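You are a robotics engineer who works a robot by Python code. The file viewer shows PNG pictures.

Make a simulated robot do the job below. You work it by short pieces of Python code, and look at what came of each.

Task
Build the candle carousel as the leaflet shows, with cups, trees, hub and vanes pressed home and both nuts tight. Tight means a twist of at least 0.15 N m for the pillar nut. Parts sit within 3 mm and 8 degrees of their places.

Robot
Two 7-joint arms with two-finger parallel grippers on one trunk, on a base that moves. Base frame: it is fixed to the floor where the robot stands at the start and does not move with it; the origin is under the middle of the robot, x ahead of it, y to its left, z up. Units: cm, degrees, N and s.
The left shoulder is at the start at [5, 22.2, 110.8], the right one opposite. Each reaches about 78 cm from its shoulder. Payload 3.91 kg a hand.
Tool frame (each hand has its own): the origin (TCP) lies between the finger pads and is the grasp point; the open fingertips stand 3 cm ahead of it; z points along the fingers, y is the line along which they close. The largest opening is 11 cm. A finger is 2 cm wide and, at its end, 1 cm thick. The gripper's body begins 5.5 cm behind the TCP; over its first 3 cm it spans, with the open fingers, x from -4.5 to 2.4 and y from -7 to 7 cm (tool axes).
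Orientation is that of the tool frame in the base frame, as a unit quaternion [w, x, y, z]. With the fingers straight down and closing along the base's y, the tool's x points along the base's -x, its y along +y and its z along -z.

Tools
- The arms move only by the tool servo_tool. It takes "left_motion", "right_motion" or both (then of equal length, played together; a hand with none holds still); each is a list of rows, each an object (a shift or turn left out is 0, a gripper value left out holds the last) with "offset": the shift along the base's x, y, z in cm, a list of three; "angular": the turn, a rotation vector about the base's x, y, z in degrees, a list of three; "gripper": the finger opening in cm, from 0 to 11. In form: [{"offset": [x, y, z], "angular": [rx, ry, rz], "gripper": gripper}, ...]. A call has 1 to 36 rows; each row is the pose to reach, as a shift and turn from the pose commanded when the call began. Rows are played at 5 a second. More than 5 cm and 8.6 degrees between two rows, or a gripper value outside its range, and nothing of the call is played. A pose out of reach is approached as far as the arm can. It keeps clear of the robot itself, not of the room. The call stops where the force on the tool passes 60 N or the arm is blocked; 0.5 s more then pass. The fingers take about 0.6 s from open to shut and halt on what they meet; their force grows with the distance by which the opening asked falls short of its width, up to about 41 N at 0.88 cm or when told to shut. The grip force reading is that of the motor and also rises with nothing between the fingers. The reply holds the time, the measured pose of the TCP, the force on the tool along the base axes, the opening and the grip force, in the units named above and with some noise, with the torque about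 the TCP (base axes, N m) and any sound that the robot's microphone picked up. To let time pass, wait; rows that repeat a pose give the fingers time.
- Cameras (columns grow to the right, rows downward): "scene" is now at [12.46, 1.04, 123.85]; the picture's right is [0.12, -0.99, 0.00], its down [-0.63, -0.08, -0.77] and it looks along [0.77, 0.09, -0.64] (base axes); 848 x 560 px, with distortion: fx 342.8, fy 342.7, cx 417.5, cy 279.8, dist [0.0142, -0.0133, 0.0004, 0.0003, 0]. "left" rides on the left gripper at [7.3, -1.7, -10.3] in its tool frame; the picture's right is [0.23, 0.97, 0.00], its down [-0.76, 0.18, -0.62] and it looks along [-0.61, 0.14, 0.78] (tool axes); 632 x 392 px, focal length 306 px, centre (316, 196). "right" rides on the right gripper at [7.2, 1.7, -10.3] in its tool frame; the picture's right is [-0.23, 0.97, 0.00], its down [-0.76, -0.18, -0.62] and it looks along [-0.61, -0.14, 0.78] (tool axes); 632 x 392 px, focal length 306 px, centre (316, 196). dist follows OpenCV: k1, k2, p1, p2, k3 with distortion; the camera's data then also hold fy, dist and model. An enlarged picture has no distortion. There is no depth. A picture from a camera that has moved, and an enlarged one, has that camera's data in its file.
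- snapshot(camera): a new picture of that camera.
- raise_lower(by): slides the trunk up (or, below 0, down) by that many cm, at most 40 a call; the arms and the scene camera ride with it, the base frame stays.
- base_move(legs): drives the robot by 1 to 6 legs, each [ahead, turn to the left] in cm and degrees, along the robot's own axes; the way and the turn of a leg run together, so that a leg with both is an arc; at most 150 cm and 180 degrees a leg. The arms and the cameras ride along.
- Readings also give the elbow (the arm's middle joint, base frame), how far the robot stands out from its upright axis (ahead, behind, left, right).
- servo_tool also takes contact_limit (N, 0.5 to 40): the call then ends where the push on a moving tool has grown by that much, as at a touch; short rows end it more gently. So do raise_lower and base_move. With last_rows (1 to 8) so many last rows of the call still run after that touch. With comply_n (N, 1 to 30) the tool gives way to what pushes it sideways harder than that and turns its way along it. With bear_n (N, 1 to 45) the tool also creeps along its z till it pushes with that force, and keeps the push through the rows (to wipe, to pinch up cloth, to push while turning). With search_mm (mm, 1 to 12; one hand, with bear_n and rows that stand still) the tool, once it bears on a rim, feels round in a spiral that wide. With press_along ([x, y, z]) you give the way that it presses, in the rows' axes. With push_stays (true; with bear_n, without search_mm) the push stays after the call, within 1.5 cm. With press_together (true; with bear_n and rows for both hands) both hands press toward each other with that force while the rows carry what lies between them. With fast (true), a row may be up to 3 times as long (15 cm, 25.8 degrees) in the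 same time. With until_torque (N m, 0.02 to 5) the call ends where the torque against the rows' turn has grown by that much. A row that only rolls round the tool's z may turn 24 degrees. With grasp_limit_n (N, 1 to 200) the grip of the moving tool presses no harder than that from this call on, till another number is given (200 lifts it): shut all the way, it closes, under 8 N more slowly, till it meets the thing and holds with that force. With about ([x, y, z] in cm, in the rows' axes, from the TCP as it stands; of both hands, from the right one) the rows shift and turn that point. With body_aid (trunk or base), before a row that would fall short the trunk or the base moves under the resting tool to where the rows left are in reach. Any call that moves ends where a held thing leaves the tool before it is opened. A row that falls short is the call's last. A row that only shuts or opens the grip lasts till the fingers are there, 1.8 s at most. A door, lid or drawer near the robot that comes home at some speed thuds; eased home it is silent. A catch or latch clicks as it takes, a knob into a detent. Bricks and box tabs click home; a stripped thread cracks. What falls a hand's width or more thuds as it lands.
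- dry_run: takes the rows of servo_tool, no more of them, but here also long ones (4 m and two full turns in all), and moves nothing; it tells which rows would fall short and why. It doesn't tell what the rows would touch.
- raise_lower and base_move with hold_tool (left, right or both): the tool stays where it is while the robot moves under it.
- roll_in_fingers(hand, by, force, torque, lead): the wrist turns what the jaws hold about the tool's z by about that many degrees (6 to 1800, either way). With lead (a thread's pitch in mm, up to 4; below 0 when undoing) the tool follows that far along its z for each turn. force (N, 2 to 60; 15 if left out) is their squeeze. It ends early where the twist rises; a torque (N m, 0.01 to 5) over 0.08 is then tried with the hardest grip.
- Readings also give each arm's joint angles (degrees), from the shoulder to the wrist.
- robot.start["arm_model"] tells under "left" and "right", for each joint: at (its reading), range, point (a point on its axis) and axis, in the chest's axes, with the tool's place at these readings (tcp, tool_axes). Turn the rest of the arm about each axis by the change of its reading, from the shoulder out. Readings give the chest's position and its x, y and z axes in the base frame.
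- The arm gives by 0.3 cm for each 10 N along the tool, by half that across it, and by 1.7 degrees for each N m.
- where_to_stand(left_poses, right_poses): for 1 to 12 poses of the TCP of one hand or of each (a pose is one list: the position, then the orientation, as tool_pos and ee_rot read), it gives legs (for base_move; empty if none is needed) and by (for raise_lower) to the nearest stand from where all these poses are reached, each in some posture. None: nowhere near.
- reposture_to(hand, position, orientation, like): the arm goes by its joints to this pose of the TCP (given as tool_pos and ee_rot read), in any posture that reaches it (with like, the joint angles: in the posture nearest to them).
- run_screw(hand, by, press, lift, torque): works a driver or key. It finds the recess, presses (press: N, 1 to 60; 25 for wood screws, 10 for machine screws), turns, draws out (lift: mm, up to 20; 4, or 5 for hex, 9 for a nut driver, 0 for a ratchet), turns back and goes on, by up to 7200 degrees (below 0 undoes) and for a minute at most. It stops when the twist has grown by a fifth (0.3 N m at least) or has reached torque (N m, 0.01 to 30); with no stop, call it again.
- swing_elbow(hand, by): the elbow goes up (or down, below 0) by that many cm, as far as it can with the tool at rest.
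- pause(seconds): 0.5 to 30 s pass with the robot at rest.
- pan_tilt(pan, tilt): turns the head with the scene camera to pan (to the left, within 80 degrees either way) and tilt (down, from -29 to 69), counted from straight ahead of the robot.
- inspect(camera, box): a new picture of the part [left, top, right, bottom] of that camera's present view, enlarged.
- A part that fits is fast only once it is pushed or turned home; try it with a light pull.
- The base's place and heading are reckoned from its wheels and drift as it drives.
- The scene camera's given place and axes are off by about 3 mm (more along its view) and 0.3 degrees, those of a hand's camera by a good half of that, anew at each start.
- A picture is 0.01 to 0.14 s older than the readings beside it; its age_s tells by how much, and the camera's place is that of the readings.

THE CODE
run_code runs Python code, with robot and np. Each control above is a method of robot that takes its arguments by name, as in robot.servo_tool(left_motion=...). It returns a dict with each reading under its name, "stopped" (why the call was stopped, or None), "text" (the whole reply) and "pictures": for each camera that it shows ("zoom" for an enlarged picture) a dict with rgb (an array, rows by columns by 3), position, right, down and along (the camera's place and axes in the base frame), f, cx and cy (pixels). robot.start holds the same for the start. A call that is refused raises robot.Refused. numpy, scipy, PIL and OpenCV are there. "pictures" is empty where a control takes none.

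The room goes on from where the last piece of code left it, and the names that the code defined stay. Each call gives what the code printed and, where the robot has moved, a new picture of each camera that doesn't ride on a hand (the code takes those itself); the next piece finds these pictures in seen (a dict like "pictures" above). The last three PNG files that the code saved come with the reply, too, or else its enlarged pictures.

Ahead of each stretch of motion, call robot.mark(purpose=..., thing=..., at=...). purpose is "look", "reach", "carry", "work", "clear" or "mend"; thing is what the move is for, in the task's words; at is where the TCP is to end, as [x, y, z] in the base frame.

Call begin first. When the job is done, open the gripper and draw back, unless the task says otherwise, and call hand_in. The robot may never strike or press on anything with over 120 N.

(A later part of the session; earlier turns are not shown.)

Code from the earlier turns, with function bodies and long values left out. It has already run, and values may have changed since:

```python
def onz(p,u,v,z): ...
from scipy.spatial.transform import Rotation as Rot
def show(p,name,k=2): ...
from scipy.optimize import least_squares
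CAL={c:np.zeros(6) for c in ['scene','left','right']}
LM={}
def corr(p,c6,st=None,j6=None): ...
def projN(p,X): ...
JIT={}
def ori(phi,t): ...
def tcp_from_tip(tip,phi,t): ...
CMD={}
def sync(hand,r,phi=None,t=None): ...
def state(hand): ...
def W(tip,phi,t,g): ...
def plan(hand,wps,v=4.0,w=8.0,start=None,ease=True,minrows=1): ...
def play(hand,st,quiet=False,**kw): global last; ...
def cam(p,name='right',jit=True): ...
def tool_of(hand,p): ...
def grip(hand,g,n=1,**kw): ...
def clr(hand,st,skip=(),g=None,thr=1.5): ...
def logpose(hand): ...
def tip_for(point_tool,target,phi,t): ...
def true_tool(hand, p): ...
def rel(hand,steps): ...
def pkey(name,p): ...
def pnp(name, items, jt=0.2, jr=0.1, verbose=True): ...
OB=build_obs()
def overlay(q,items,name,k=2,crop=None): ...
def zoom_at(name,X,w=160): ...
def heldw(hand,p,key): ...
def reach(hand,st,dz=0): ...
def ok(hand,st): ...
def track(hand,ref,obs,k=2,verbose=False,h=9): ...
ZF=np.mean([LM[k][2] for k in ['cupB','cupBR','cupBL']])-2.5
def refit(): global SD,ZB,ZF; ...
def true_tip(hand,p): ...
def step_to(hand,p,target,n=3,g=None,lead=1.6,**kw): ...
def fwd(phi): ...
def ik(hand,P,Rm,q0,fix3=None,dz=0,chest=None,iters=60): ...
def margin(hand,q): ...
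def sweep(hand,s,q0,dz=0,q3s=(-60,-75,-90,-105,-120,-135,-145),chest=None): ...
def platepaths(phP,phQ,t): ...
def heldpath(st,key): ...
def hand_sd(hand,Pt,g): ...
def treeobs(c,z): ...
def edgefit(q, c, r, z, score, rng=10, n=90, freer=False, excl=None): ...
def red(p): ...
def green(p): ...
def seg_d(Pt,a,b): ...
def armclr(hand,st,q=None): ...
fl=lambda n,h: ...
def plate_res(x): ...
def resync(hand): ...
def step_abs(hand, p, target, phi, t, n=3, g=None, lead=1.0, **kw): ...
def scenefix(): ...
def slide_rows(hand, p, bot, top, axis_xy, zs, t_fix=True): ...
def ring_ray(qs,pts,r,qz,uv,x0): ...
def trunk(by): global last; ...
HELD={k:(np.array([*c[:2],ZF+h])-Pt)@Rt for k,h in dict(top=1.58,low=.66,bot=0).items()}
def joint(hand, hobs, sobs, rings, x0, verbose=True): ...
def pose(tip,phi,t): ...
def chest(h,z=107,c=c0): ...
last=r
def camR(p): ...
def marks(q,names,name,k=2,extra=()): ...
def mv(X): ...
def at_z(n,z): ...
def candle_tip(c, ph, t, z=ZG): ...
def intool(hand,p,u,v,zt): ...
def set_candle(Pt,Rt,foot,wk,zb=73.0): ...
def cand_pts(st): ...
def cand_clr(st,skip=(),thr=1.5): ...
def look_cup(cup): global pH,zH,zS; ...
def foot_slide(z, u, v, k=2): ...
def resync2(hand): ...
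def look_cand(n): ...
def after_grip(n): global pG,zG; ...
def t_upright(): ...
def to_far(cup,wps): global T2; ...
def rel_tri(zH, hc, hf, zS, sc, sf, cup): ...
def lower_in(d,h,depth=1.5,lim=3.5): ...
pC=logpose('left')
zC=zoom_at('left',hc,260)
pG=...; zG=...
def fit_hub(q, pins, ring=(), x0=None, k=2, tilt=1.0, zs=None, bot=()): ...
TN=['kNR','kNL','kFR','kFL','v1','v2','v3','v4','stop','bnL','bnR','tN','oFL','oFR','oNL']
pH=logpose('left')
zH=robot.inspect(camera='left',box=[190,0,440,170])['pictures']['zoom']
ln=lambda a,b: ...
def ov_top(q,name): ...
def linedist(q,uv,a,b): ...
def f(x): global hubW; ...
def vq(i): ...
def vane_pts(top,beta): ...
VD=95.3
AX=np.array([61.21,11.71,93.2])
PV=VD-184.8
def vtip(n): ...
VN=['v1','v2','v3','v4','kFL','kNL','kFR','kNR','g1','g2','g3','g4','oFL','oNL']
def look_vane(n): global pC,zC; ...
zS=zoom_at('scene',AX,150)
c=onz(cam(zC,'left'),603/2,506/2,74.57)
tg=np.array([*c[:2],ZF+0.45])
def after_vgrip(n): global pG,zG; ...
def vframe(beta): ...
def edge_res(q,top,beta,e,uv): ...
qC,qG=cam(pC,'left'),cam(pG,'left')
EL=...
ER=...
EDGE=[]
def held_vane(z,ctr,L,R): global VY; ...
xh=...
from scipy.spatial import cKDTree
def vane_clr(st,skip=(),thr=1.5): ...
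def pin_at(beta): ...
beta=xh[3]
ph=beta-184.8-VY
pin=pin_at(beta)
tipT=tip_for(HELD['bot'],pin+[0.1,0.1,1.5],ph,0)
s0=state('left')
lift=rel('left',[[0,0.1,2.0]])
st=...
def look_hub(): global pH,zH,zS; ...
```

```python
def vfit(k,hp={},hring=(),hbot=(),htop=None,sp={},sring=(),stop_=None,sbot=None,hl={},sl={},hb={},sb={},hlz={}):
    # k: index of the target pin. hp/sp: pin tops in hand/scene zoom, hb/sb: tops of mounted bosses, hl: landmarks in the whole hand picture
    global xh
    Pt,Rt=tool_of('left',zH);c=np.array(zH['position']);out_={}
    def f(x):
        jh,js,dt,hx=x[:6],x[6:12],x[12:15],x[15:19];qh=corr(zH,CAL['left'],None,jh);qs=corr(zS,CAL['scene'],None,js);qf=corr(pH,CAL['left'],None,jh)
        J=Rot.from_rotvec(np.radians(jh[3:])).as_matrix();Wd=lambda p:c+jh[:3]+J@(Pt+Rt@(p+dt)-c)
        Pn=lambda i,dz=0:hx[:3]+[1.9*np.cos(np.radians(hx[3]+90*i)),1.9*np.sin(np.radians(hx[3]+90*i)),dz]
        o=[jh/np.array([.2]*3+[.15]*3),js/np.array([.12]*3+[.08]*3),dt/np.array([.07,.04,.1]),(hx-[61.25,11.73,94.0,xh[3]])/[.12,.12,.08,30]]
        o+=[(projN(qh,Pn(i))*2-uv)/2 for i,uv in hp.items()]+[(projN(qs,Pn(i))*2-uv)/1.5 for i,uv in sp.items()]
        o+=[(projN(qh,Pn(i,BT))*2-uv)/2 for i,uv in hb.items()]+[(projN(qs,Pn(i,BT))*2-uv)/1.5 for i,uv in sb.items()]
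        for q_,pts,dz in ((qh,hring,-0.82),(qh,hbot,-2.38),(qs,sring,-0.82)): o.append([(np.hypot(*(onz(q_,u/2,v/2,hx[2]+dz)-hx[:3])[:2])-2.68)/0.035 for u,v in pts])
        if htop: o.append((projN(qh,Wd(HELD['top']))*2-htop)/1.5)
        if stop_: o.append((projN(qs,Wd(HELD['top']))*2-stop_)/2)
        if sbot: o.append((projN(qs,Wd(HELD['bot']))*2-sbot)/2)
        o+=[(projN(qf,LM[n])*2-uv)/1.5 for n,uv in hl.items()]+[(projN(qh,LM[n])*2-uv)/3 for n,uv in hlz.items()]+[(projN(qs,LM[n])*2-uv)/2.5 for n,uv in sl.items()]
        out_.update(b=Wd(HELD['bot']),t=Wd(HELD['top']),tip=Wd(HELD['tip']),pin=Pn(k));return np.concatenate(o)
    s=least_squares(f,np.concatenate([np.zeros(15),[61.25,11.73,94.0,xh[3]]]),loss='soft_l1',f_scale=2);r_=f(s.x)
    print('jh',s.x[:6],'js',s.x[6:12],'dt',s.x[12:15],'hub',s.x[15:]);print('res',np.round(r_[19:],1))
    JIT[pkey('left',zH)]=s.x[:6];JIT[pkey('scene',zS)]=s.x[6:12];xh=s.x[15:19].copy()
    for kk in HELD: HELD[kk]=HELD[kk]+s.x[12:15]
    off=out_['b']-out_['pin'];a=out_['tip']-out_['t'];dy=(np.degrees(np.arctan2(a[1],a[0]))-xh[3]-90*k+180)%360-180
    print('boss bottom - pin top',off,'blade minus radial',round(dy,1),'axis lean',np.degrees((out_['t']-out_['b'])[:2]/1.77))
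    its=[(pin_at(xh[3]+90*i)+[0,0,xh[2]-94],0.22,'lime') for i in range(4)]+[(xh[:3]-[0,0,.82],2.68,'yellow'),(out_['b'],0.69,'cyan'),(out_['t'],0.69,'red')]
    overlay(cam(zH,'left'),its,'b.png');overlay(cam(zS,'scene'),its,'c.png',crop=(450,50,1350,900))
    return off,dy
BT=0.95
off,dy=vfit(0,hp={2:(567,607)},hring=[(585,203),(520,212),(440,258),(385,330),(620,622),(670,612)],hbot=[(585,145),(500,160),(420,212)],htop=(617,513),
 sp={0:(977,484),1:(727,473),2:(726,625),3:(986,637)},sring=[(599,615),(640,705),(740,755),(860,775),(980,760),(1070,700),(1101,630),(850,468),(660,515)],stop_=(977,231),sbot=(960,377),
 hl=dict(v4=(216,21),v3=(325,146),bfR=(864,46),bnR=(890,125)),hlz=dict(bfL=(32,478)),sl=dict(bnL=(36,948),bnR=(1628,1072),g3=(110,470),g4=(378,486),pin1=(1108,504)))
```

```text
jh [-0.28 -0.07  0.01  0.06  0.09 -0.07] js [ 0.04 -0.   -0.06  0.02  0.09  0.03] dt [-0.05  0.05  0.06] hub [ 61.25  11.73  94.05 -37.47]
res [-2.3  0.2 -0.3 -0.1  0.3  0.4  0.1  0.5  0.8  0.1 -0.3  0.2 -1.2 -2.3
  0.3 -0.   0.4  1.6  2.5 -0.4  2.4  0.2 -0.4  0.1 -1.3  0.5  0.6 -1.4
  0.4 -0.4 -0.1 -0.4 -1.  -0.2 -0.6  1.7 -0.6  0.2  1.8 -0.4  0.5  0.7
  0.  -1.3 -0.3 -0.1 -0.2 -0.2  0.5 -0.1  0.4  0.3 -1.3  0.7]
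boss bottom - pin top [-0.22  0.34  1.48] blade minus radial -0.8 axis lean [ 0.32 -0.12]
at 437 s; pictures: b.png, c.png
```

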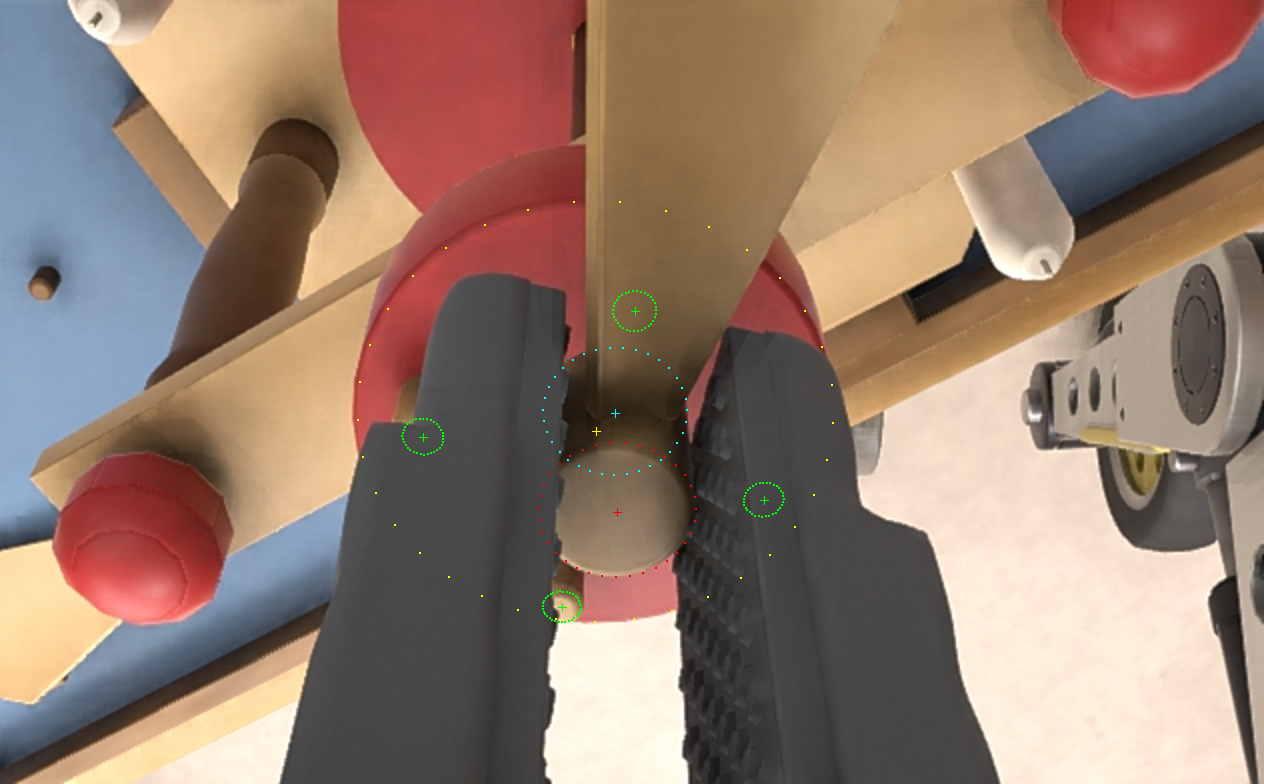

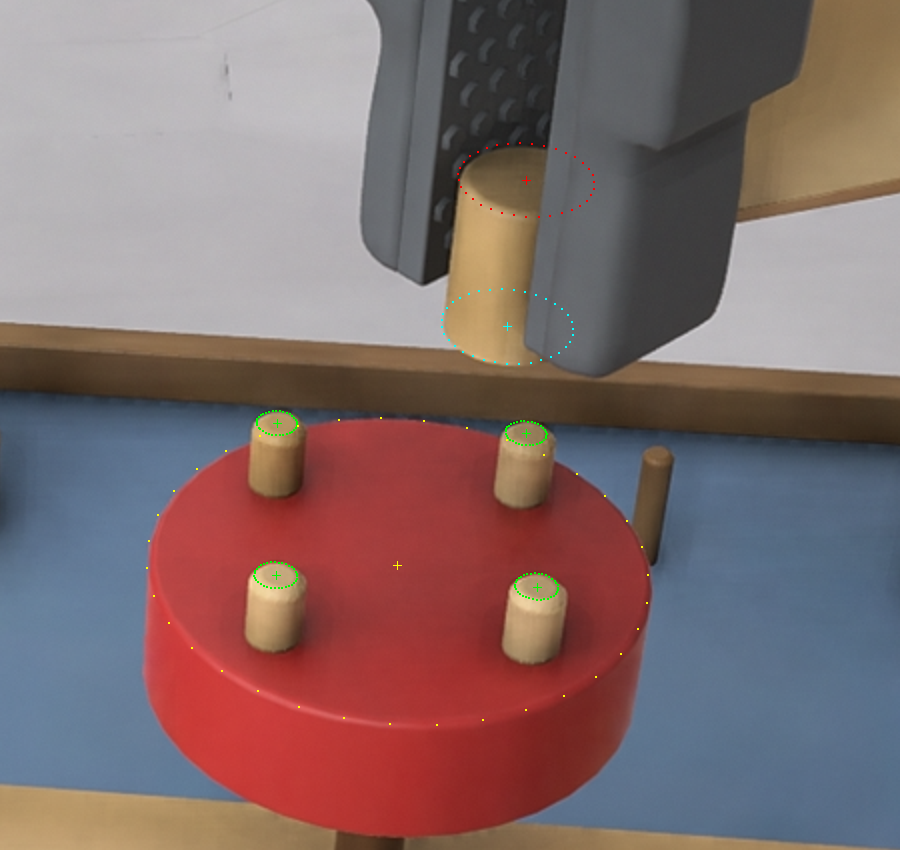

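```python
def lower_vane(off,dy):
    global z_pin
    h=off[2];z_pin=last['left_tool_pos'][2]-h
    st=rel('left',[[-off[0],-off[1],-z,-dy] for z in (h*0.35,h-0.35,h+0.05,h+0.45,h+0.85)])
    play('left',st,contact_limit=4)
    print('below pin top by',z_pin-last['left_tool_pos'][2])
    look_hub()
lower_vane(off,dy)
```

```text
t 439.1 | pos [63.13, 10.25, 96.68] F [1.4, 0.3, 1.6] T [0.0, -0.07, 0.02] open 1.3 gf 40.5 q [103.5, 42.9, -90.5, 101.8, 101.9, -96.4, -136.2] cz 106.7
  >> ['heard: snap']
  cmd-meas [ 0.04 -0.   -0.02] [ 0.14 -0.29  0.18]
below pin top by 0.8091765738154919
vs cmd: read [-0.04  0.    0.02] cam [-0.08  0.08  0.33] fk [-0.09  0.07  0.06] rot cam [-0.07  0.45 -0.12]
at 439 s; pictures: scene, b.png, a.png, c.png
```

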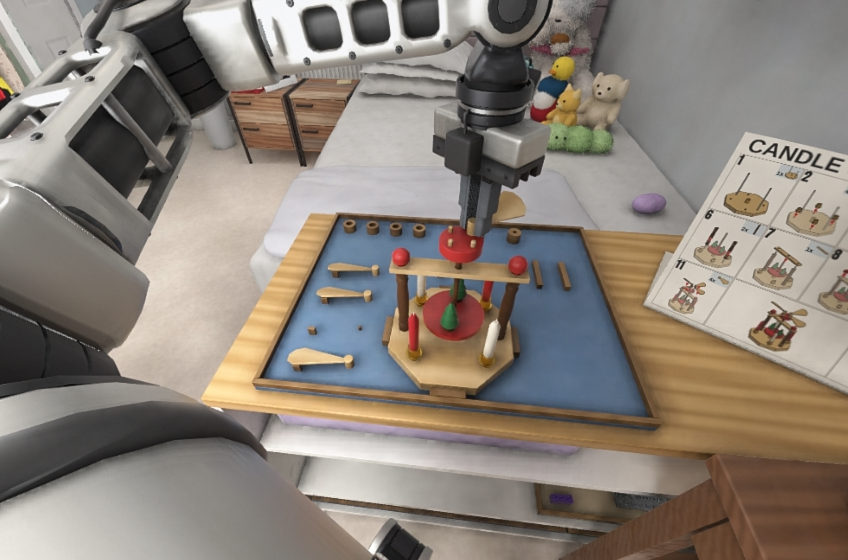

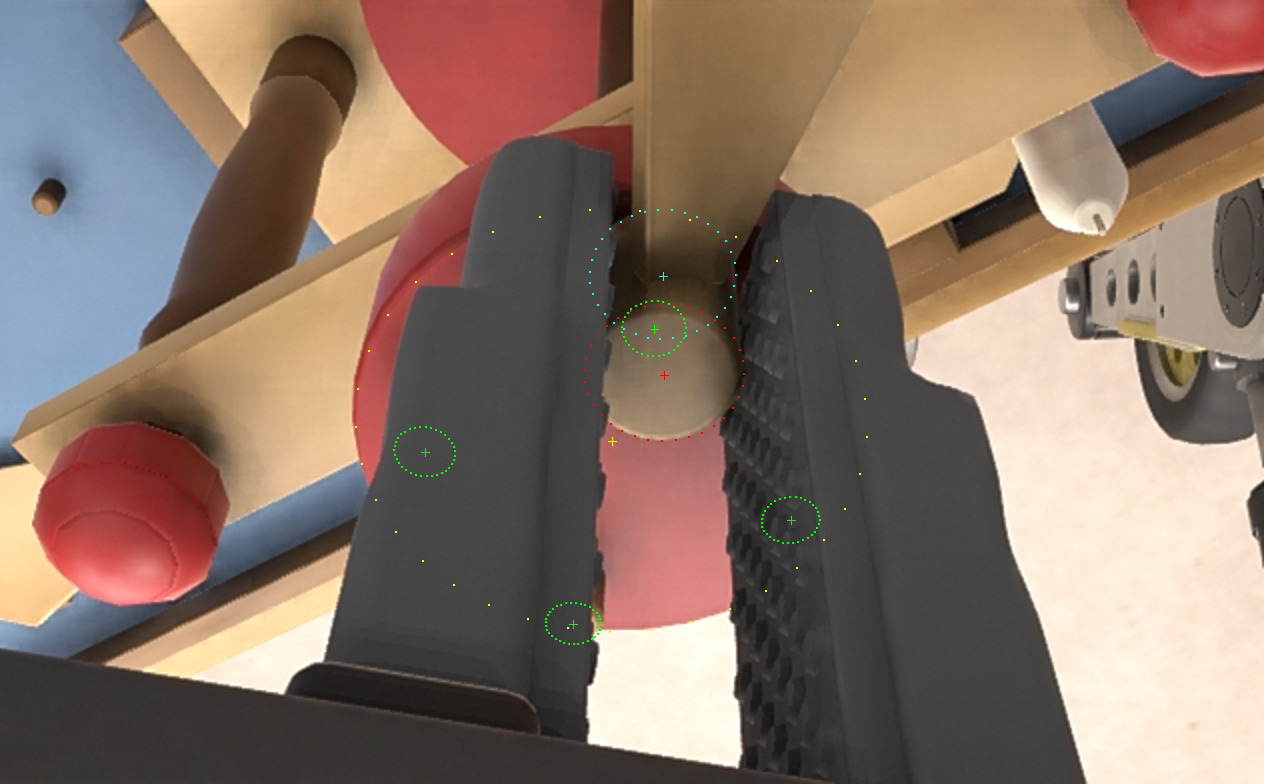

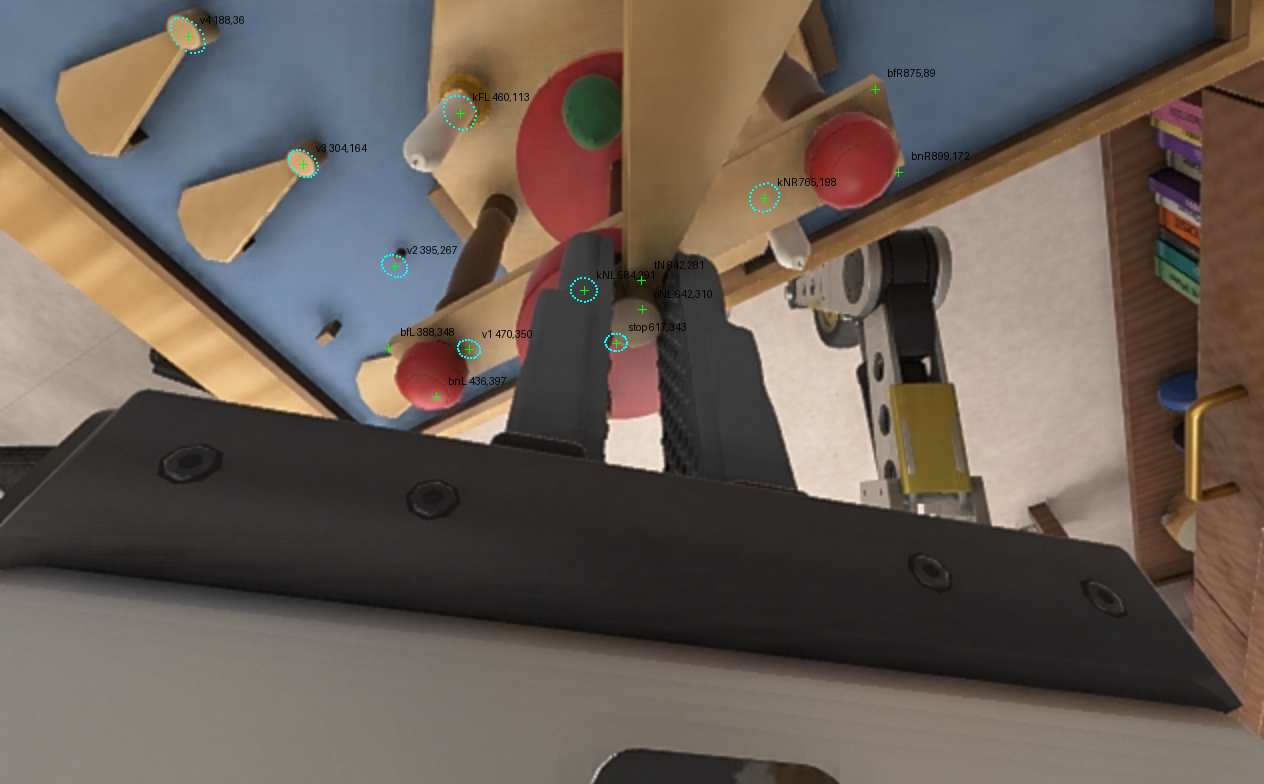

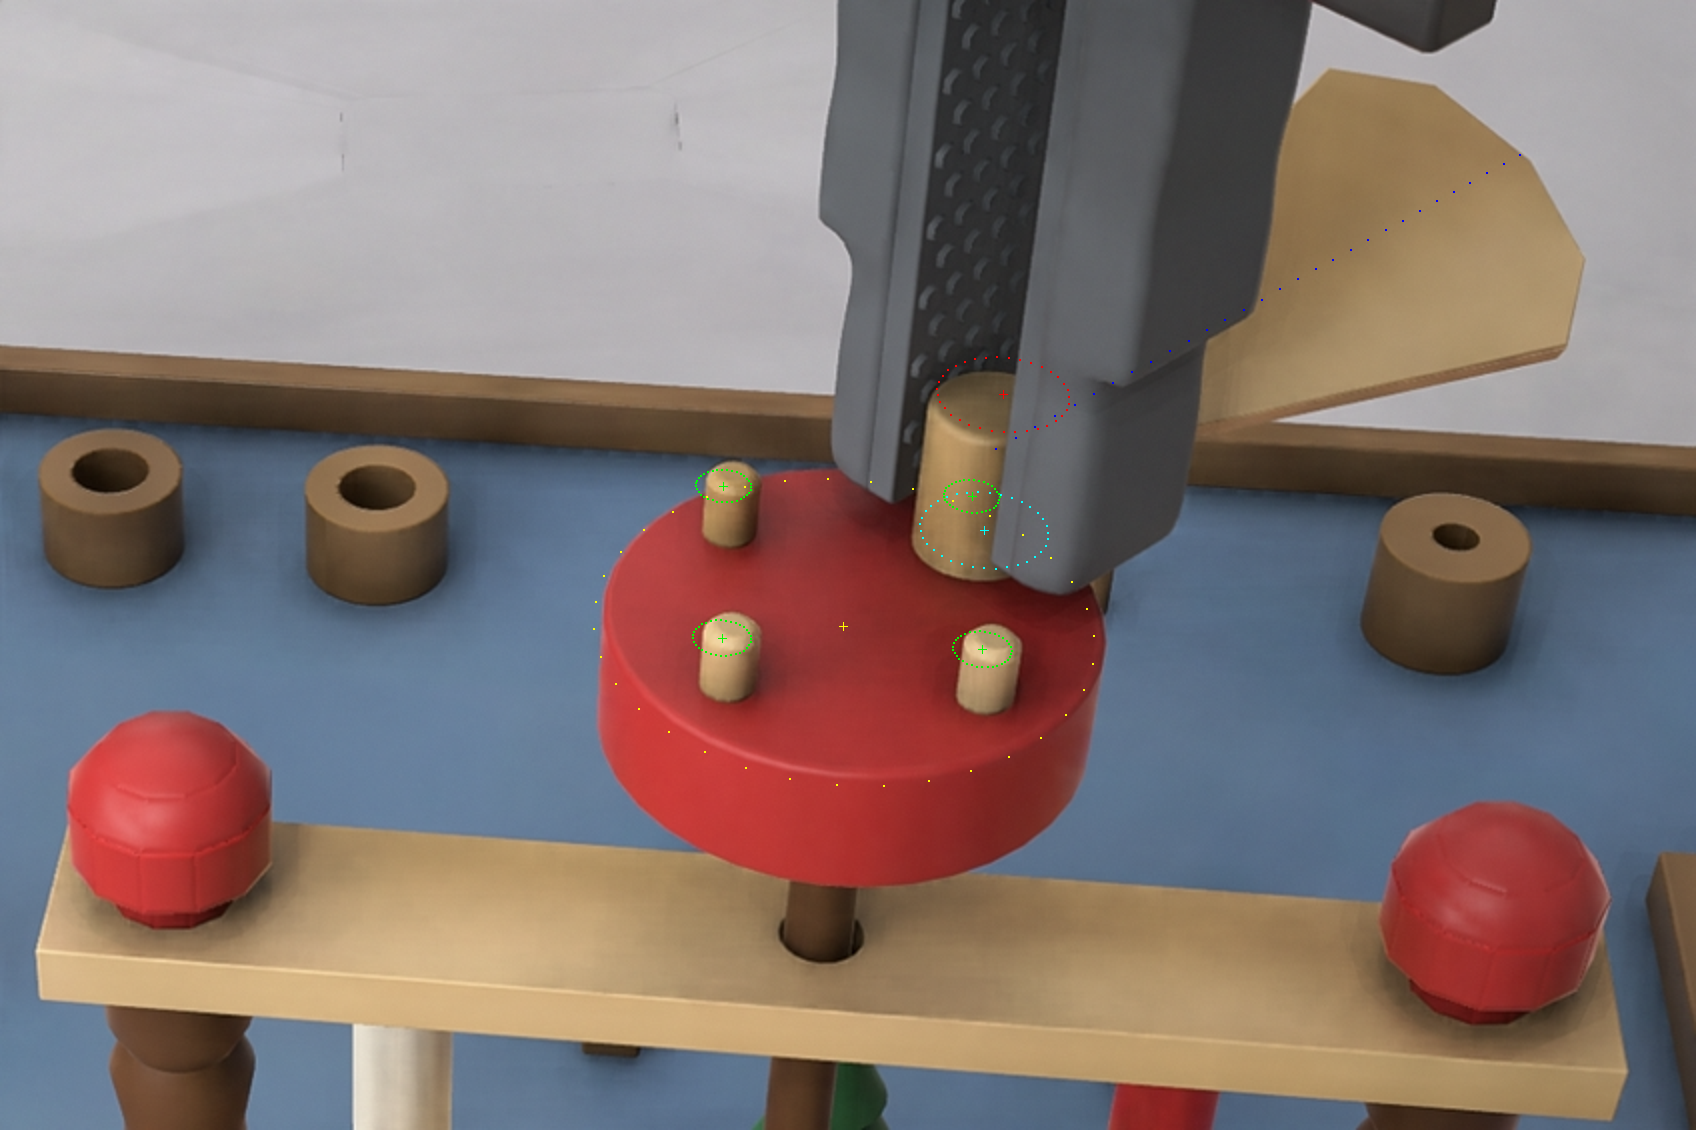

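```python
def leave_to(n,k,wps):
    global tg
    OB['m%d'%k]=vane_pts(pin_at(xh[3]+90*k)+[0,0,BT],xh[3]+90*k)
    s0=state('left');op=s0.copy();op[5]=2.5;up=op+[0,0,2.6,0,0,0]
    tg=vtip(n);hov=tg+[0,0.2,2.6]
    st=np.vstack([up,plan('left',wps(s0)+[W(tg+[0,1.0,10],PV,0,3),W(hov,PV,0,3)],start=up,w=8.3)])
    full=np.vstack([op,st,W(tg,PV,0,2.7)])
    print(len(st),clr('left',full),reach('left',full).min());armclr('left',full);ok('left',full)
    return st
def go_leave(st,n):
    robot.mark(purpose='clear',thing='vane',at=(CMD['left']['P']+[0,0,2.6]).tolist())
    grip('left',2.5,quiet=True)
    robot.mark(purpose='reach',thing='vane',at=tcp_from_tip(tg,PV,0).tolist())
    play('left',st);look_vane(n)
    global zS
    zS=zoom_at('scene',AX+[0,0,1],240);show(zS,'c.png',2)
st=leave_to('v1',0,lambda s0:[W(s0[:3]+[-1,2,4.3],s0[3]+20,0,2.7),W([57,20,97],-140,0,3),W([53.8,26.3,91],-102,0,3)])
go_leave(st,'v1')
```

```text
21 {('hub', 'finger'): (0.36, 0.0), ('m0', 'finger'): (0.56, 0.3), ('v1', 'finger'): (0.65, 22.0)} 24.5
arm clear 5.7 end q [  90.   76. -118.  133.   70.  -70.   -3.] elbow [ 47.  52. 106.]
t 444.2 | pos [53.27, 26.25, 78.84] F [0.2, 0.0, 0.6] T [0.01, 0.02, 0.01] open 2.95 gf 0.1 q [88.8, 78.8, -111.8, 135.0, 73.1, -74.1, -4.8] cz 107.2
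  cmd-meas [0.07 0.04 0.01] [0.08 0.08 0.11]
vs cmd: read [-0.07 -0.04 -0.01] cam [-0.09 -0.15 -0.04] fk [-0.07 -0.09  0.02] rot cam [ 0.01 -0.08 -0.11]
at 444 s; pictures: scene, a.png, b.png, c.png
```

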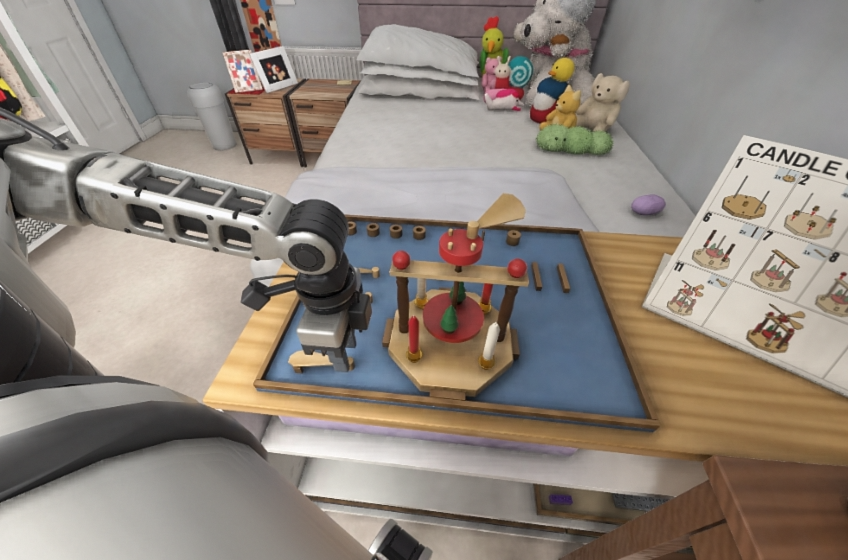

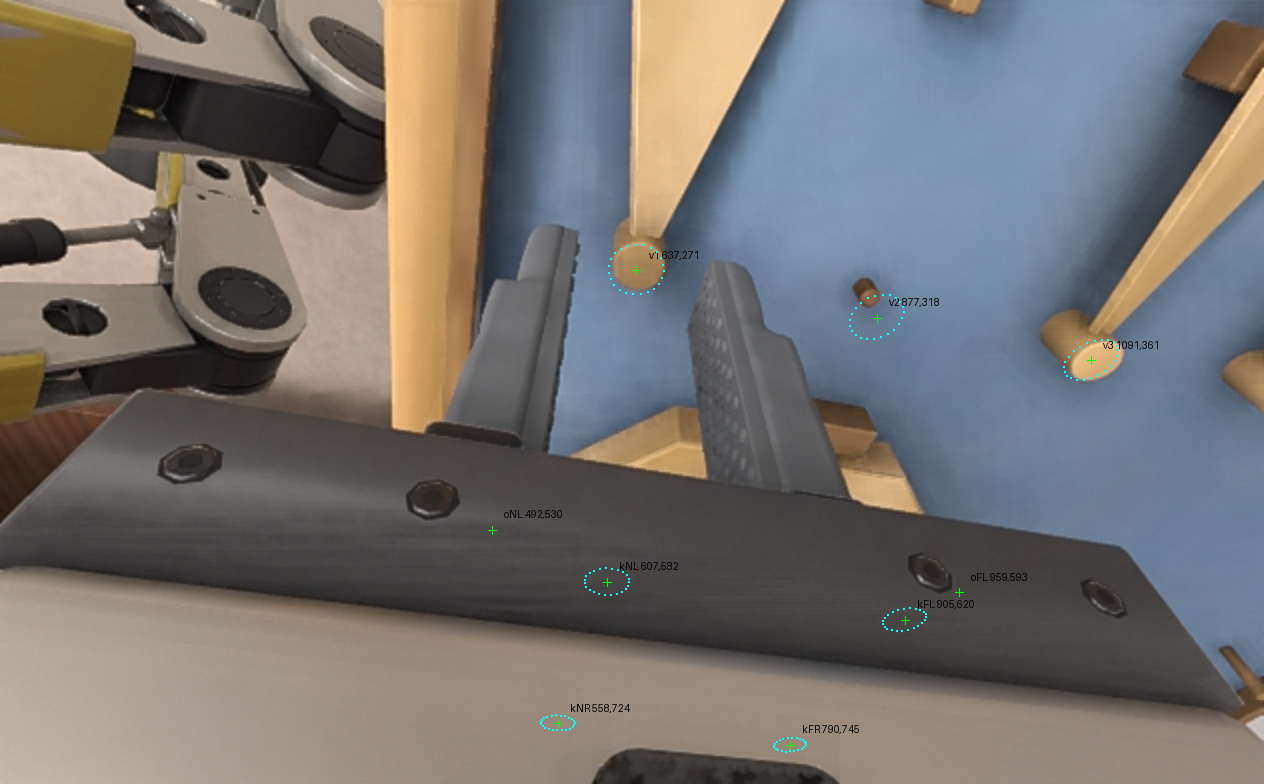

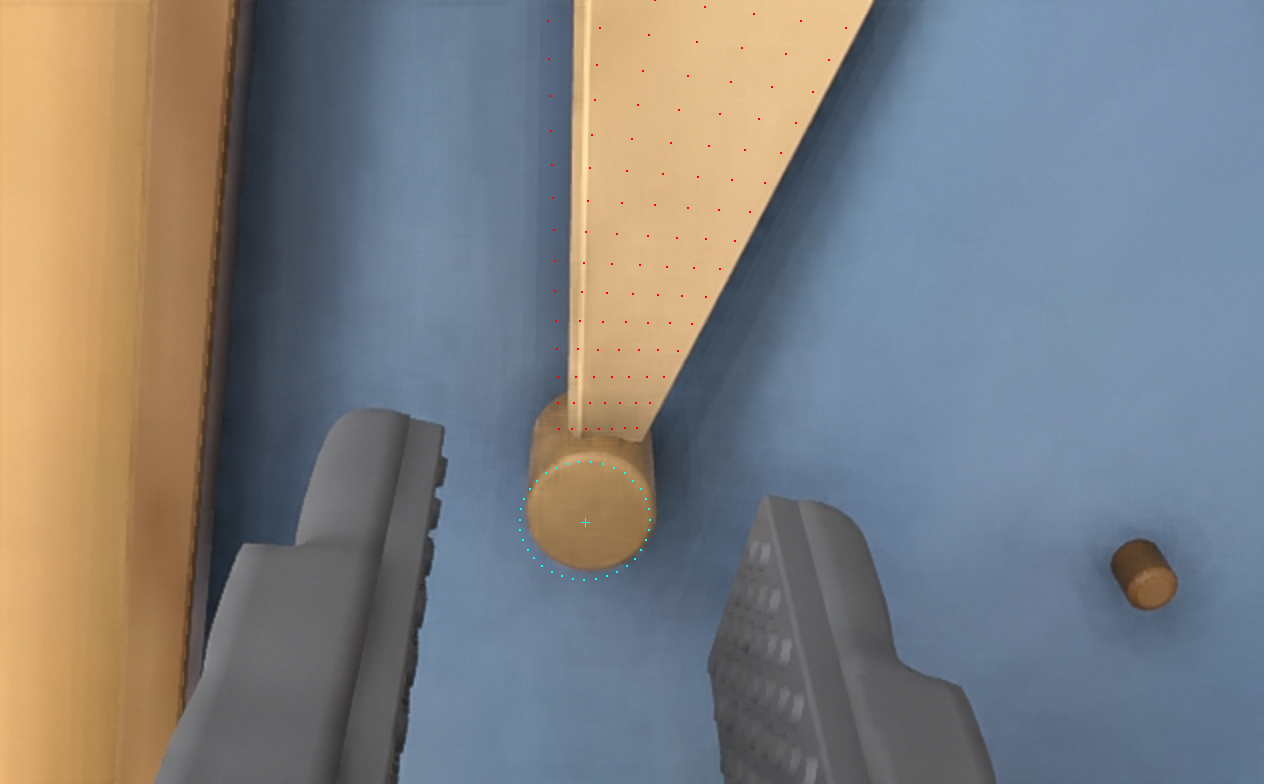

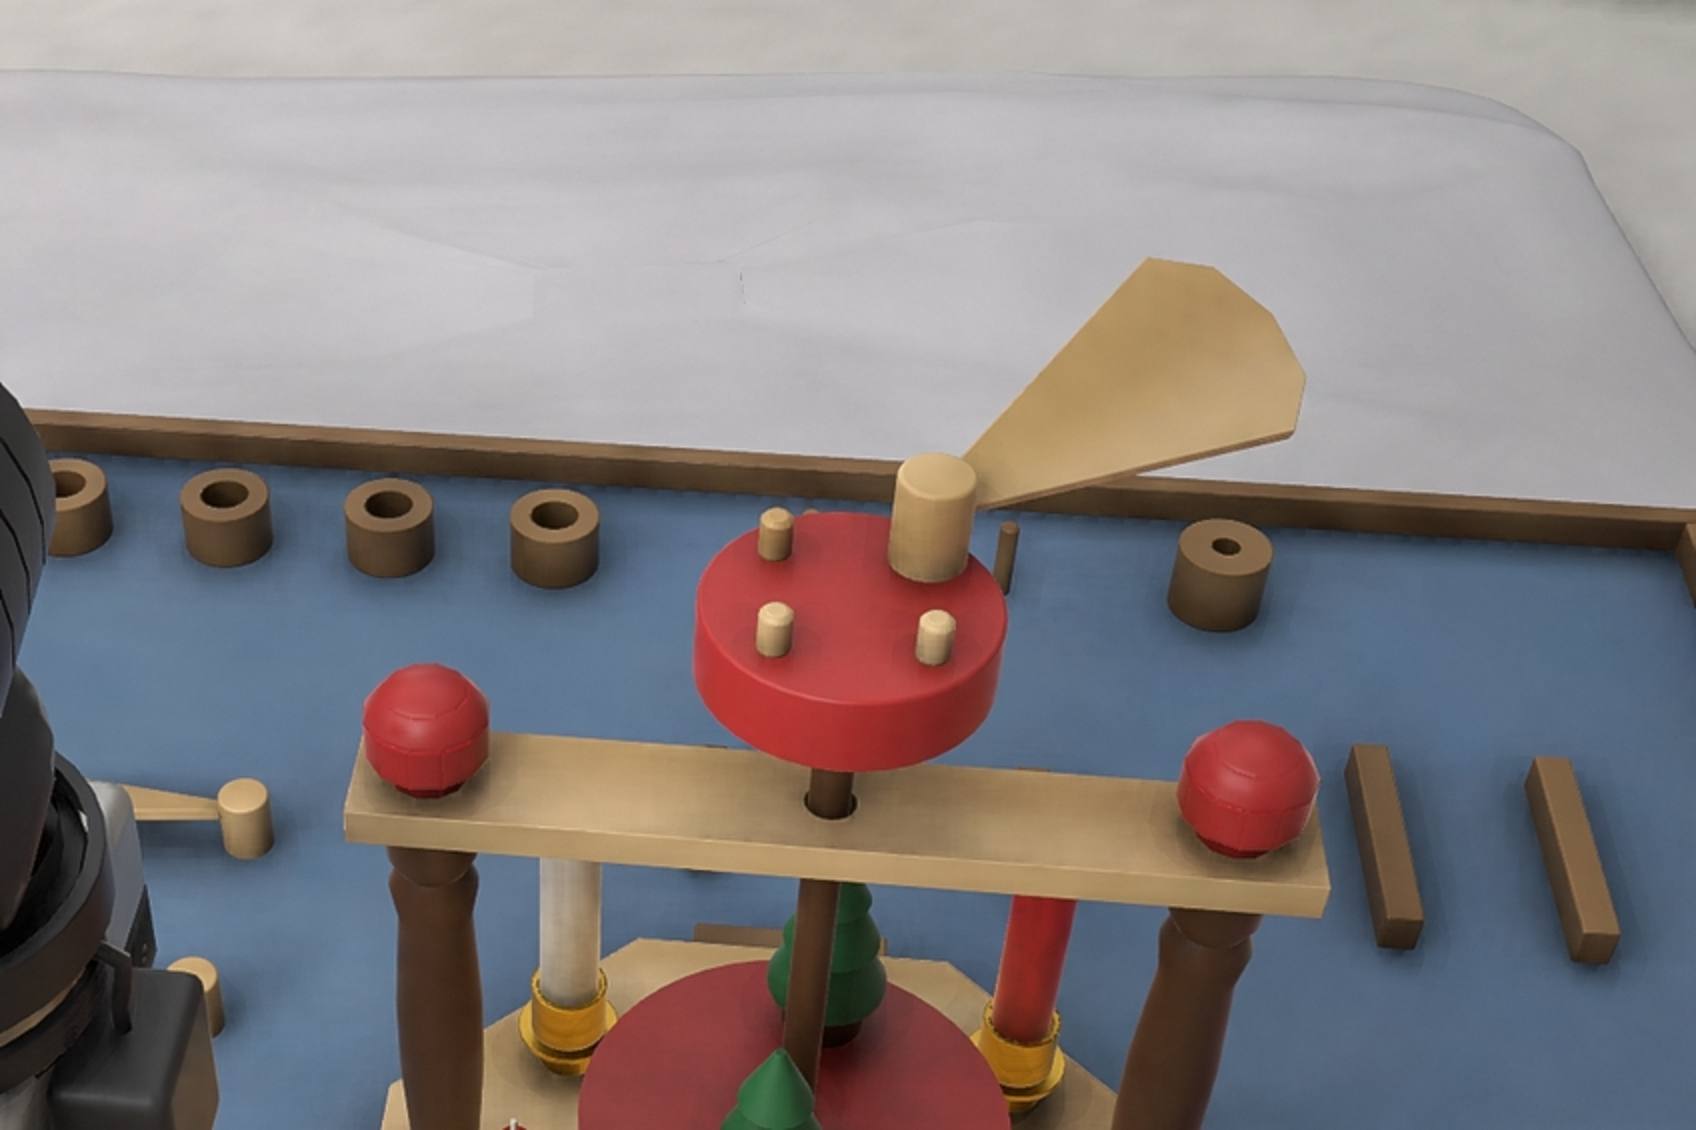

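```python
pnp('left',[(zC,dict(v1=(591,511)),2),(pC,dict(v3=(1097,359)),2)],jt=0.13)
LM['q2']=onz(cam(zC,'left'),1154/2,587/2,ZF+0.7);print(LM['q2']-LM['v2'])
c=onz(cam(zC,'left'),591/2,511/2,74.57);print(c-LM['v1'],true_tip('left',zC)[0])
tg=np.array([*c[:2],ZF+0.45])-fwd(PV)*0.03
step_abs('left',zC,tg,PV,0,n=2,g=2.7,lead=1.5,contact_limit=4)
VN+=['q2']
if not last['stopped']:
    grip('left',0,grasp_limit_n=200);after_vgrip('v1')
```

```text
pnp left [ 0.   -0.17 -0.05 -0.02  0.05  0.06] rms px 0.29 n 2 max 0.54
[ 0.07 -0.05 -1.05]
[ 0.   -0.01 -0.04] [53.26 25.97 75.76]
t 445.6 | pos [53.25, 26.4, 76.29] F [1.7, 0.2, -0.5] T [-0.03, 0.01, -0.01] open 2.67 gf 0.1 q [85.2, 77.3, -113.5, 132.8, 69.1, -70.5, -4.1] cz 107.2
  cmd-meas [ 0.19 -0.03  0.06] [0.08 0.08 0.11]
t 446.2 | pos [53.3, 26.4, 76.3] F [0.1, 0.5, -0.3] T [-0.02, -0.03, 0.02] open 1.31 gf 41.3 q [85.2, 77.3, -113.4, 132.8, 69.1, -70.5, -4.1] cz 107.2
  cmd-meas [ 0.14 -0.03  0.05] [-0.01  0.16  0.19]
vs cmd: read [-0.14  0.03 -0.05] cam [-0.01 -0.05  0.14] fk [-0.05 -0.06  0.11] rot cam [-0.08 -0.15 -0.1 ]
at 446 s; pictures: scene, a.png, b.png
```

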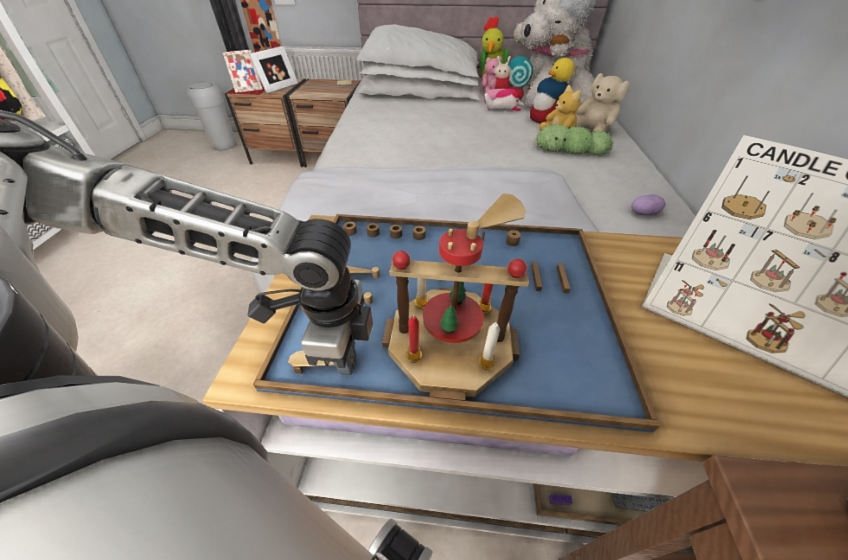

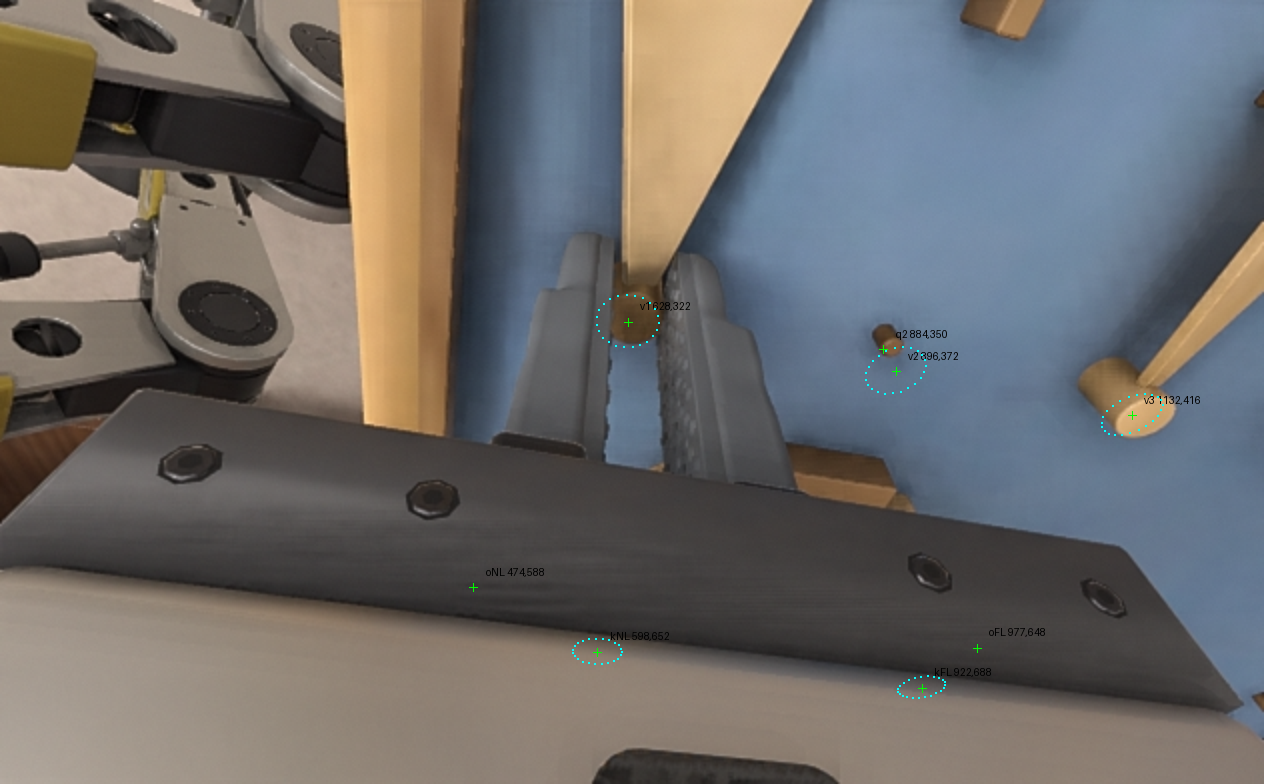

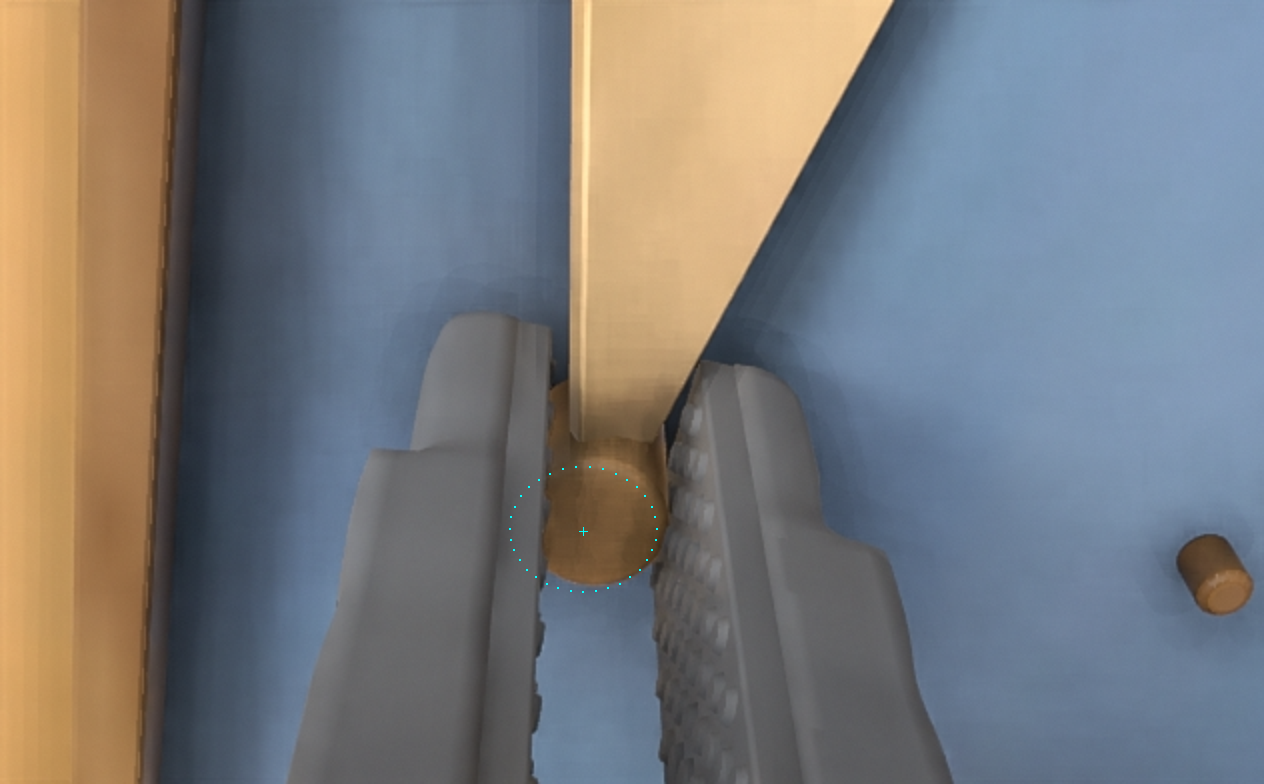

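```python
pnp('left',[(zG,dict(q2=(1224,597)),2),(pG,dict(v3=(1144,416)),2)],jt=0.13)
held_vane(zG,(595,523),[(587,0),(583,437)],[(894,0),(663,425)])
OB.pop('v1')
def to_pin(k,wps,bias,sg):
    global pin,ph,tipT
    beta=xh[3]+90*k;ph=beta-184.8-VY;ph=ph+360*round((PV-ph)/360);pin=pin_at(beta)
    tipT=tip_for(HELD['bot'],pin+[*bias,1.5],ph,0);s0=state('left')
    lift=rel('left',[[0,0,0.9],[0,0.1,3.0]])
    st=np.vstack([lift,plan('left',wps(s0,ph)+[W(tipT+[0,0.4,1.4],ph-sg*5,0,0),W(tipT,ph,0,0)],start=lift[-1],w=8.3)])
    end=st[-1]-[0,0,2.3,0,0,0]-[*bias,0,0,0,0]
    print(len(st),'phi',ph,clr('left',st,g=1.4),vane_clr(st),'seated',clr('left',np.array([end,end]),g=2.4),reach('left',st).min());armclr('left',st);ok('left',np.vstack([st,end]))
    return st
st=to_pin(3,lambda s0,ph:[W(s0[:3]+[0.2,0.5,9],PV+5,0,0),W([55,24,93],-55,0,0),W([58,16,98],0,0,0)],[0,0],1)
robot.mark(purpose='carry',thing='vane',at=tcp_from_tip(tipT-[0,0,2.3],ph,0).tolist())
play('left',st);look_hub()
```

```text
pnp left [-0.05 -0.15 -0.17 -0.01  0.03 -0.04] rms px 0.16 n 2 max 0.3
blade dir [94.86] [-0.2  0.6 -0.   0.9] {'top': array([-0.01, -0.05,  1.74]), 'bot': array([-0.01, -0.05,  3.51]), 'tip': array([ 9.39, -0.  ,  1.73])} yaw vs camera side -0.30758365929307974 tip z 73.31205829697576
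21 phi 48.03677953542607 {('m0', 'finger'): (1.0, 20.0)} {'m0': (1.44, 20.0)} seated {('m0', 'finger'): (0.16, 1.0), ('hub', 'finger'): (0.41, 0.0), ('spin', 'finger'): (1.24, 1.0)} 24.8
arm clear 6.4 end q [ 115.   43. -100.  108.  110.  -91.  138.] elbow [ 56.  39. 117.]
t 450.8 | pos [59.99, 10.4, 98.96] F [0.5, 0.4, 0.7] T [0.01, -0.01, -0.01] open 1.31 gf 41.0 q [115.1, 42.9, -100.1, 107.9, 109.6, -91.6, 137.6] cz 107.05
  cmd-meas [ 0.05 -0.16  0.05] [-0.05 -0.15  0.12]
vs cmd: read [-0.05  0.16 -0.05] cam [-0.24  0.2  -0.05] fk [-0.21  0.12 -0.11] rot cam [ 0.27  0.04 -0.14]
at 451 s; pictures: scene, b.png, a.png, c.png
```

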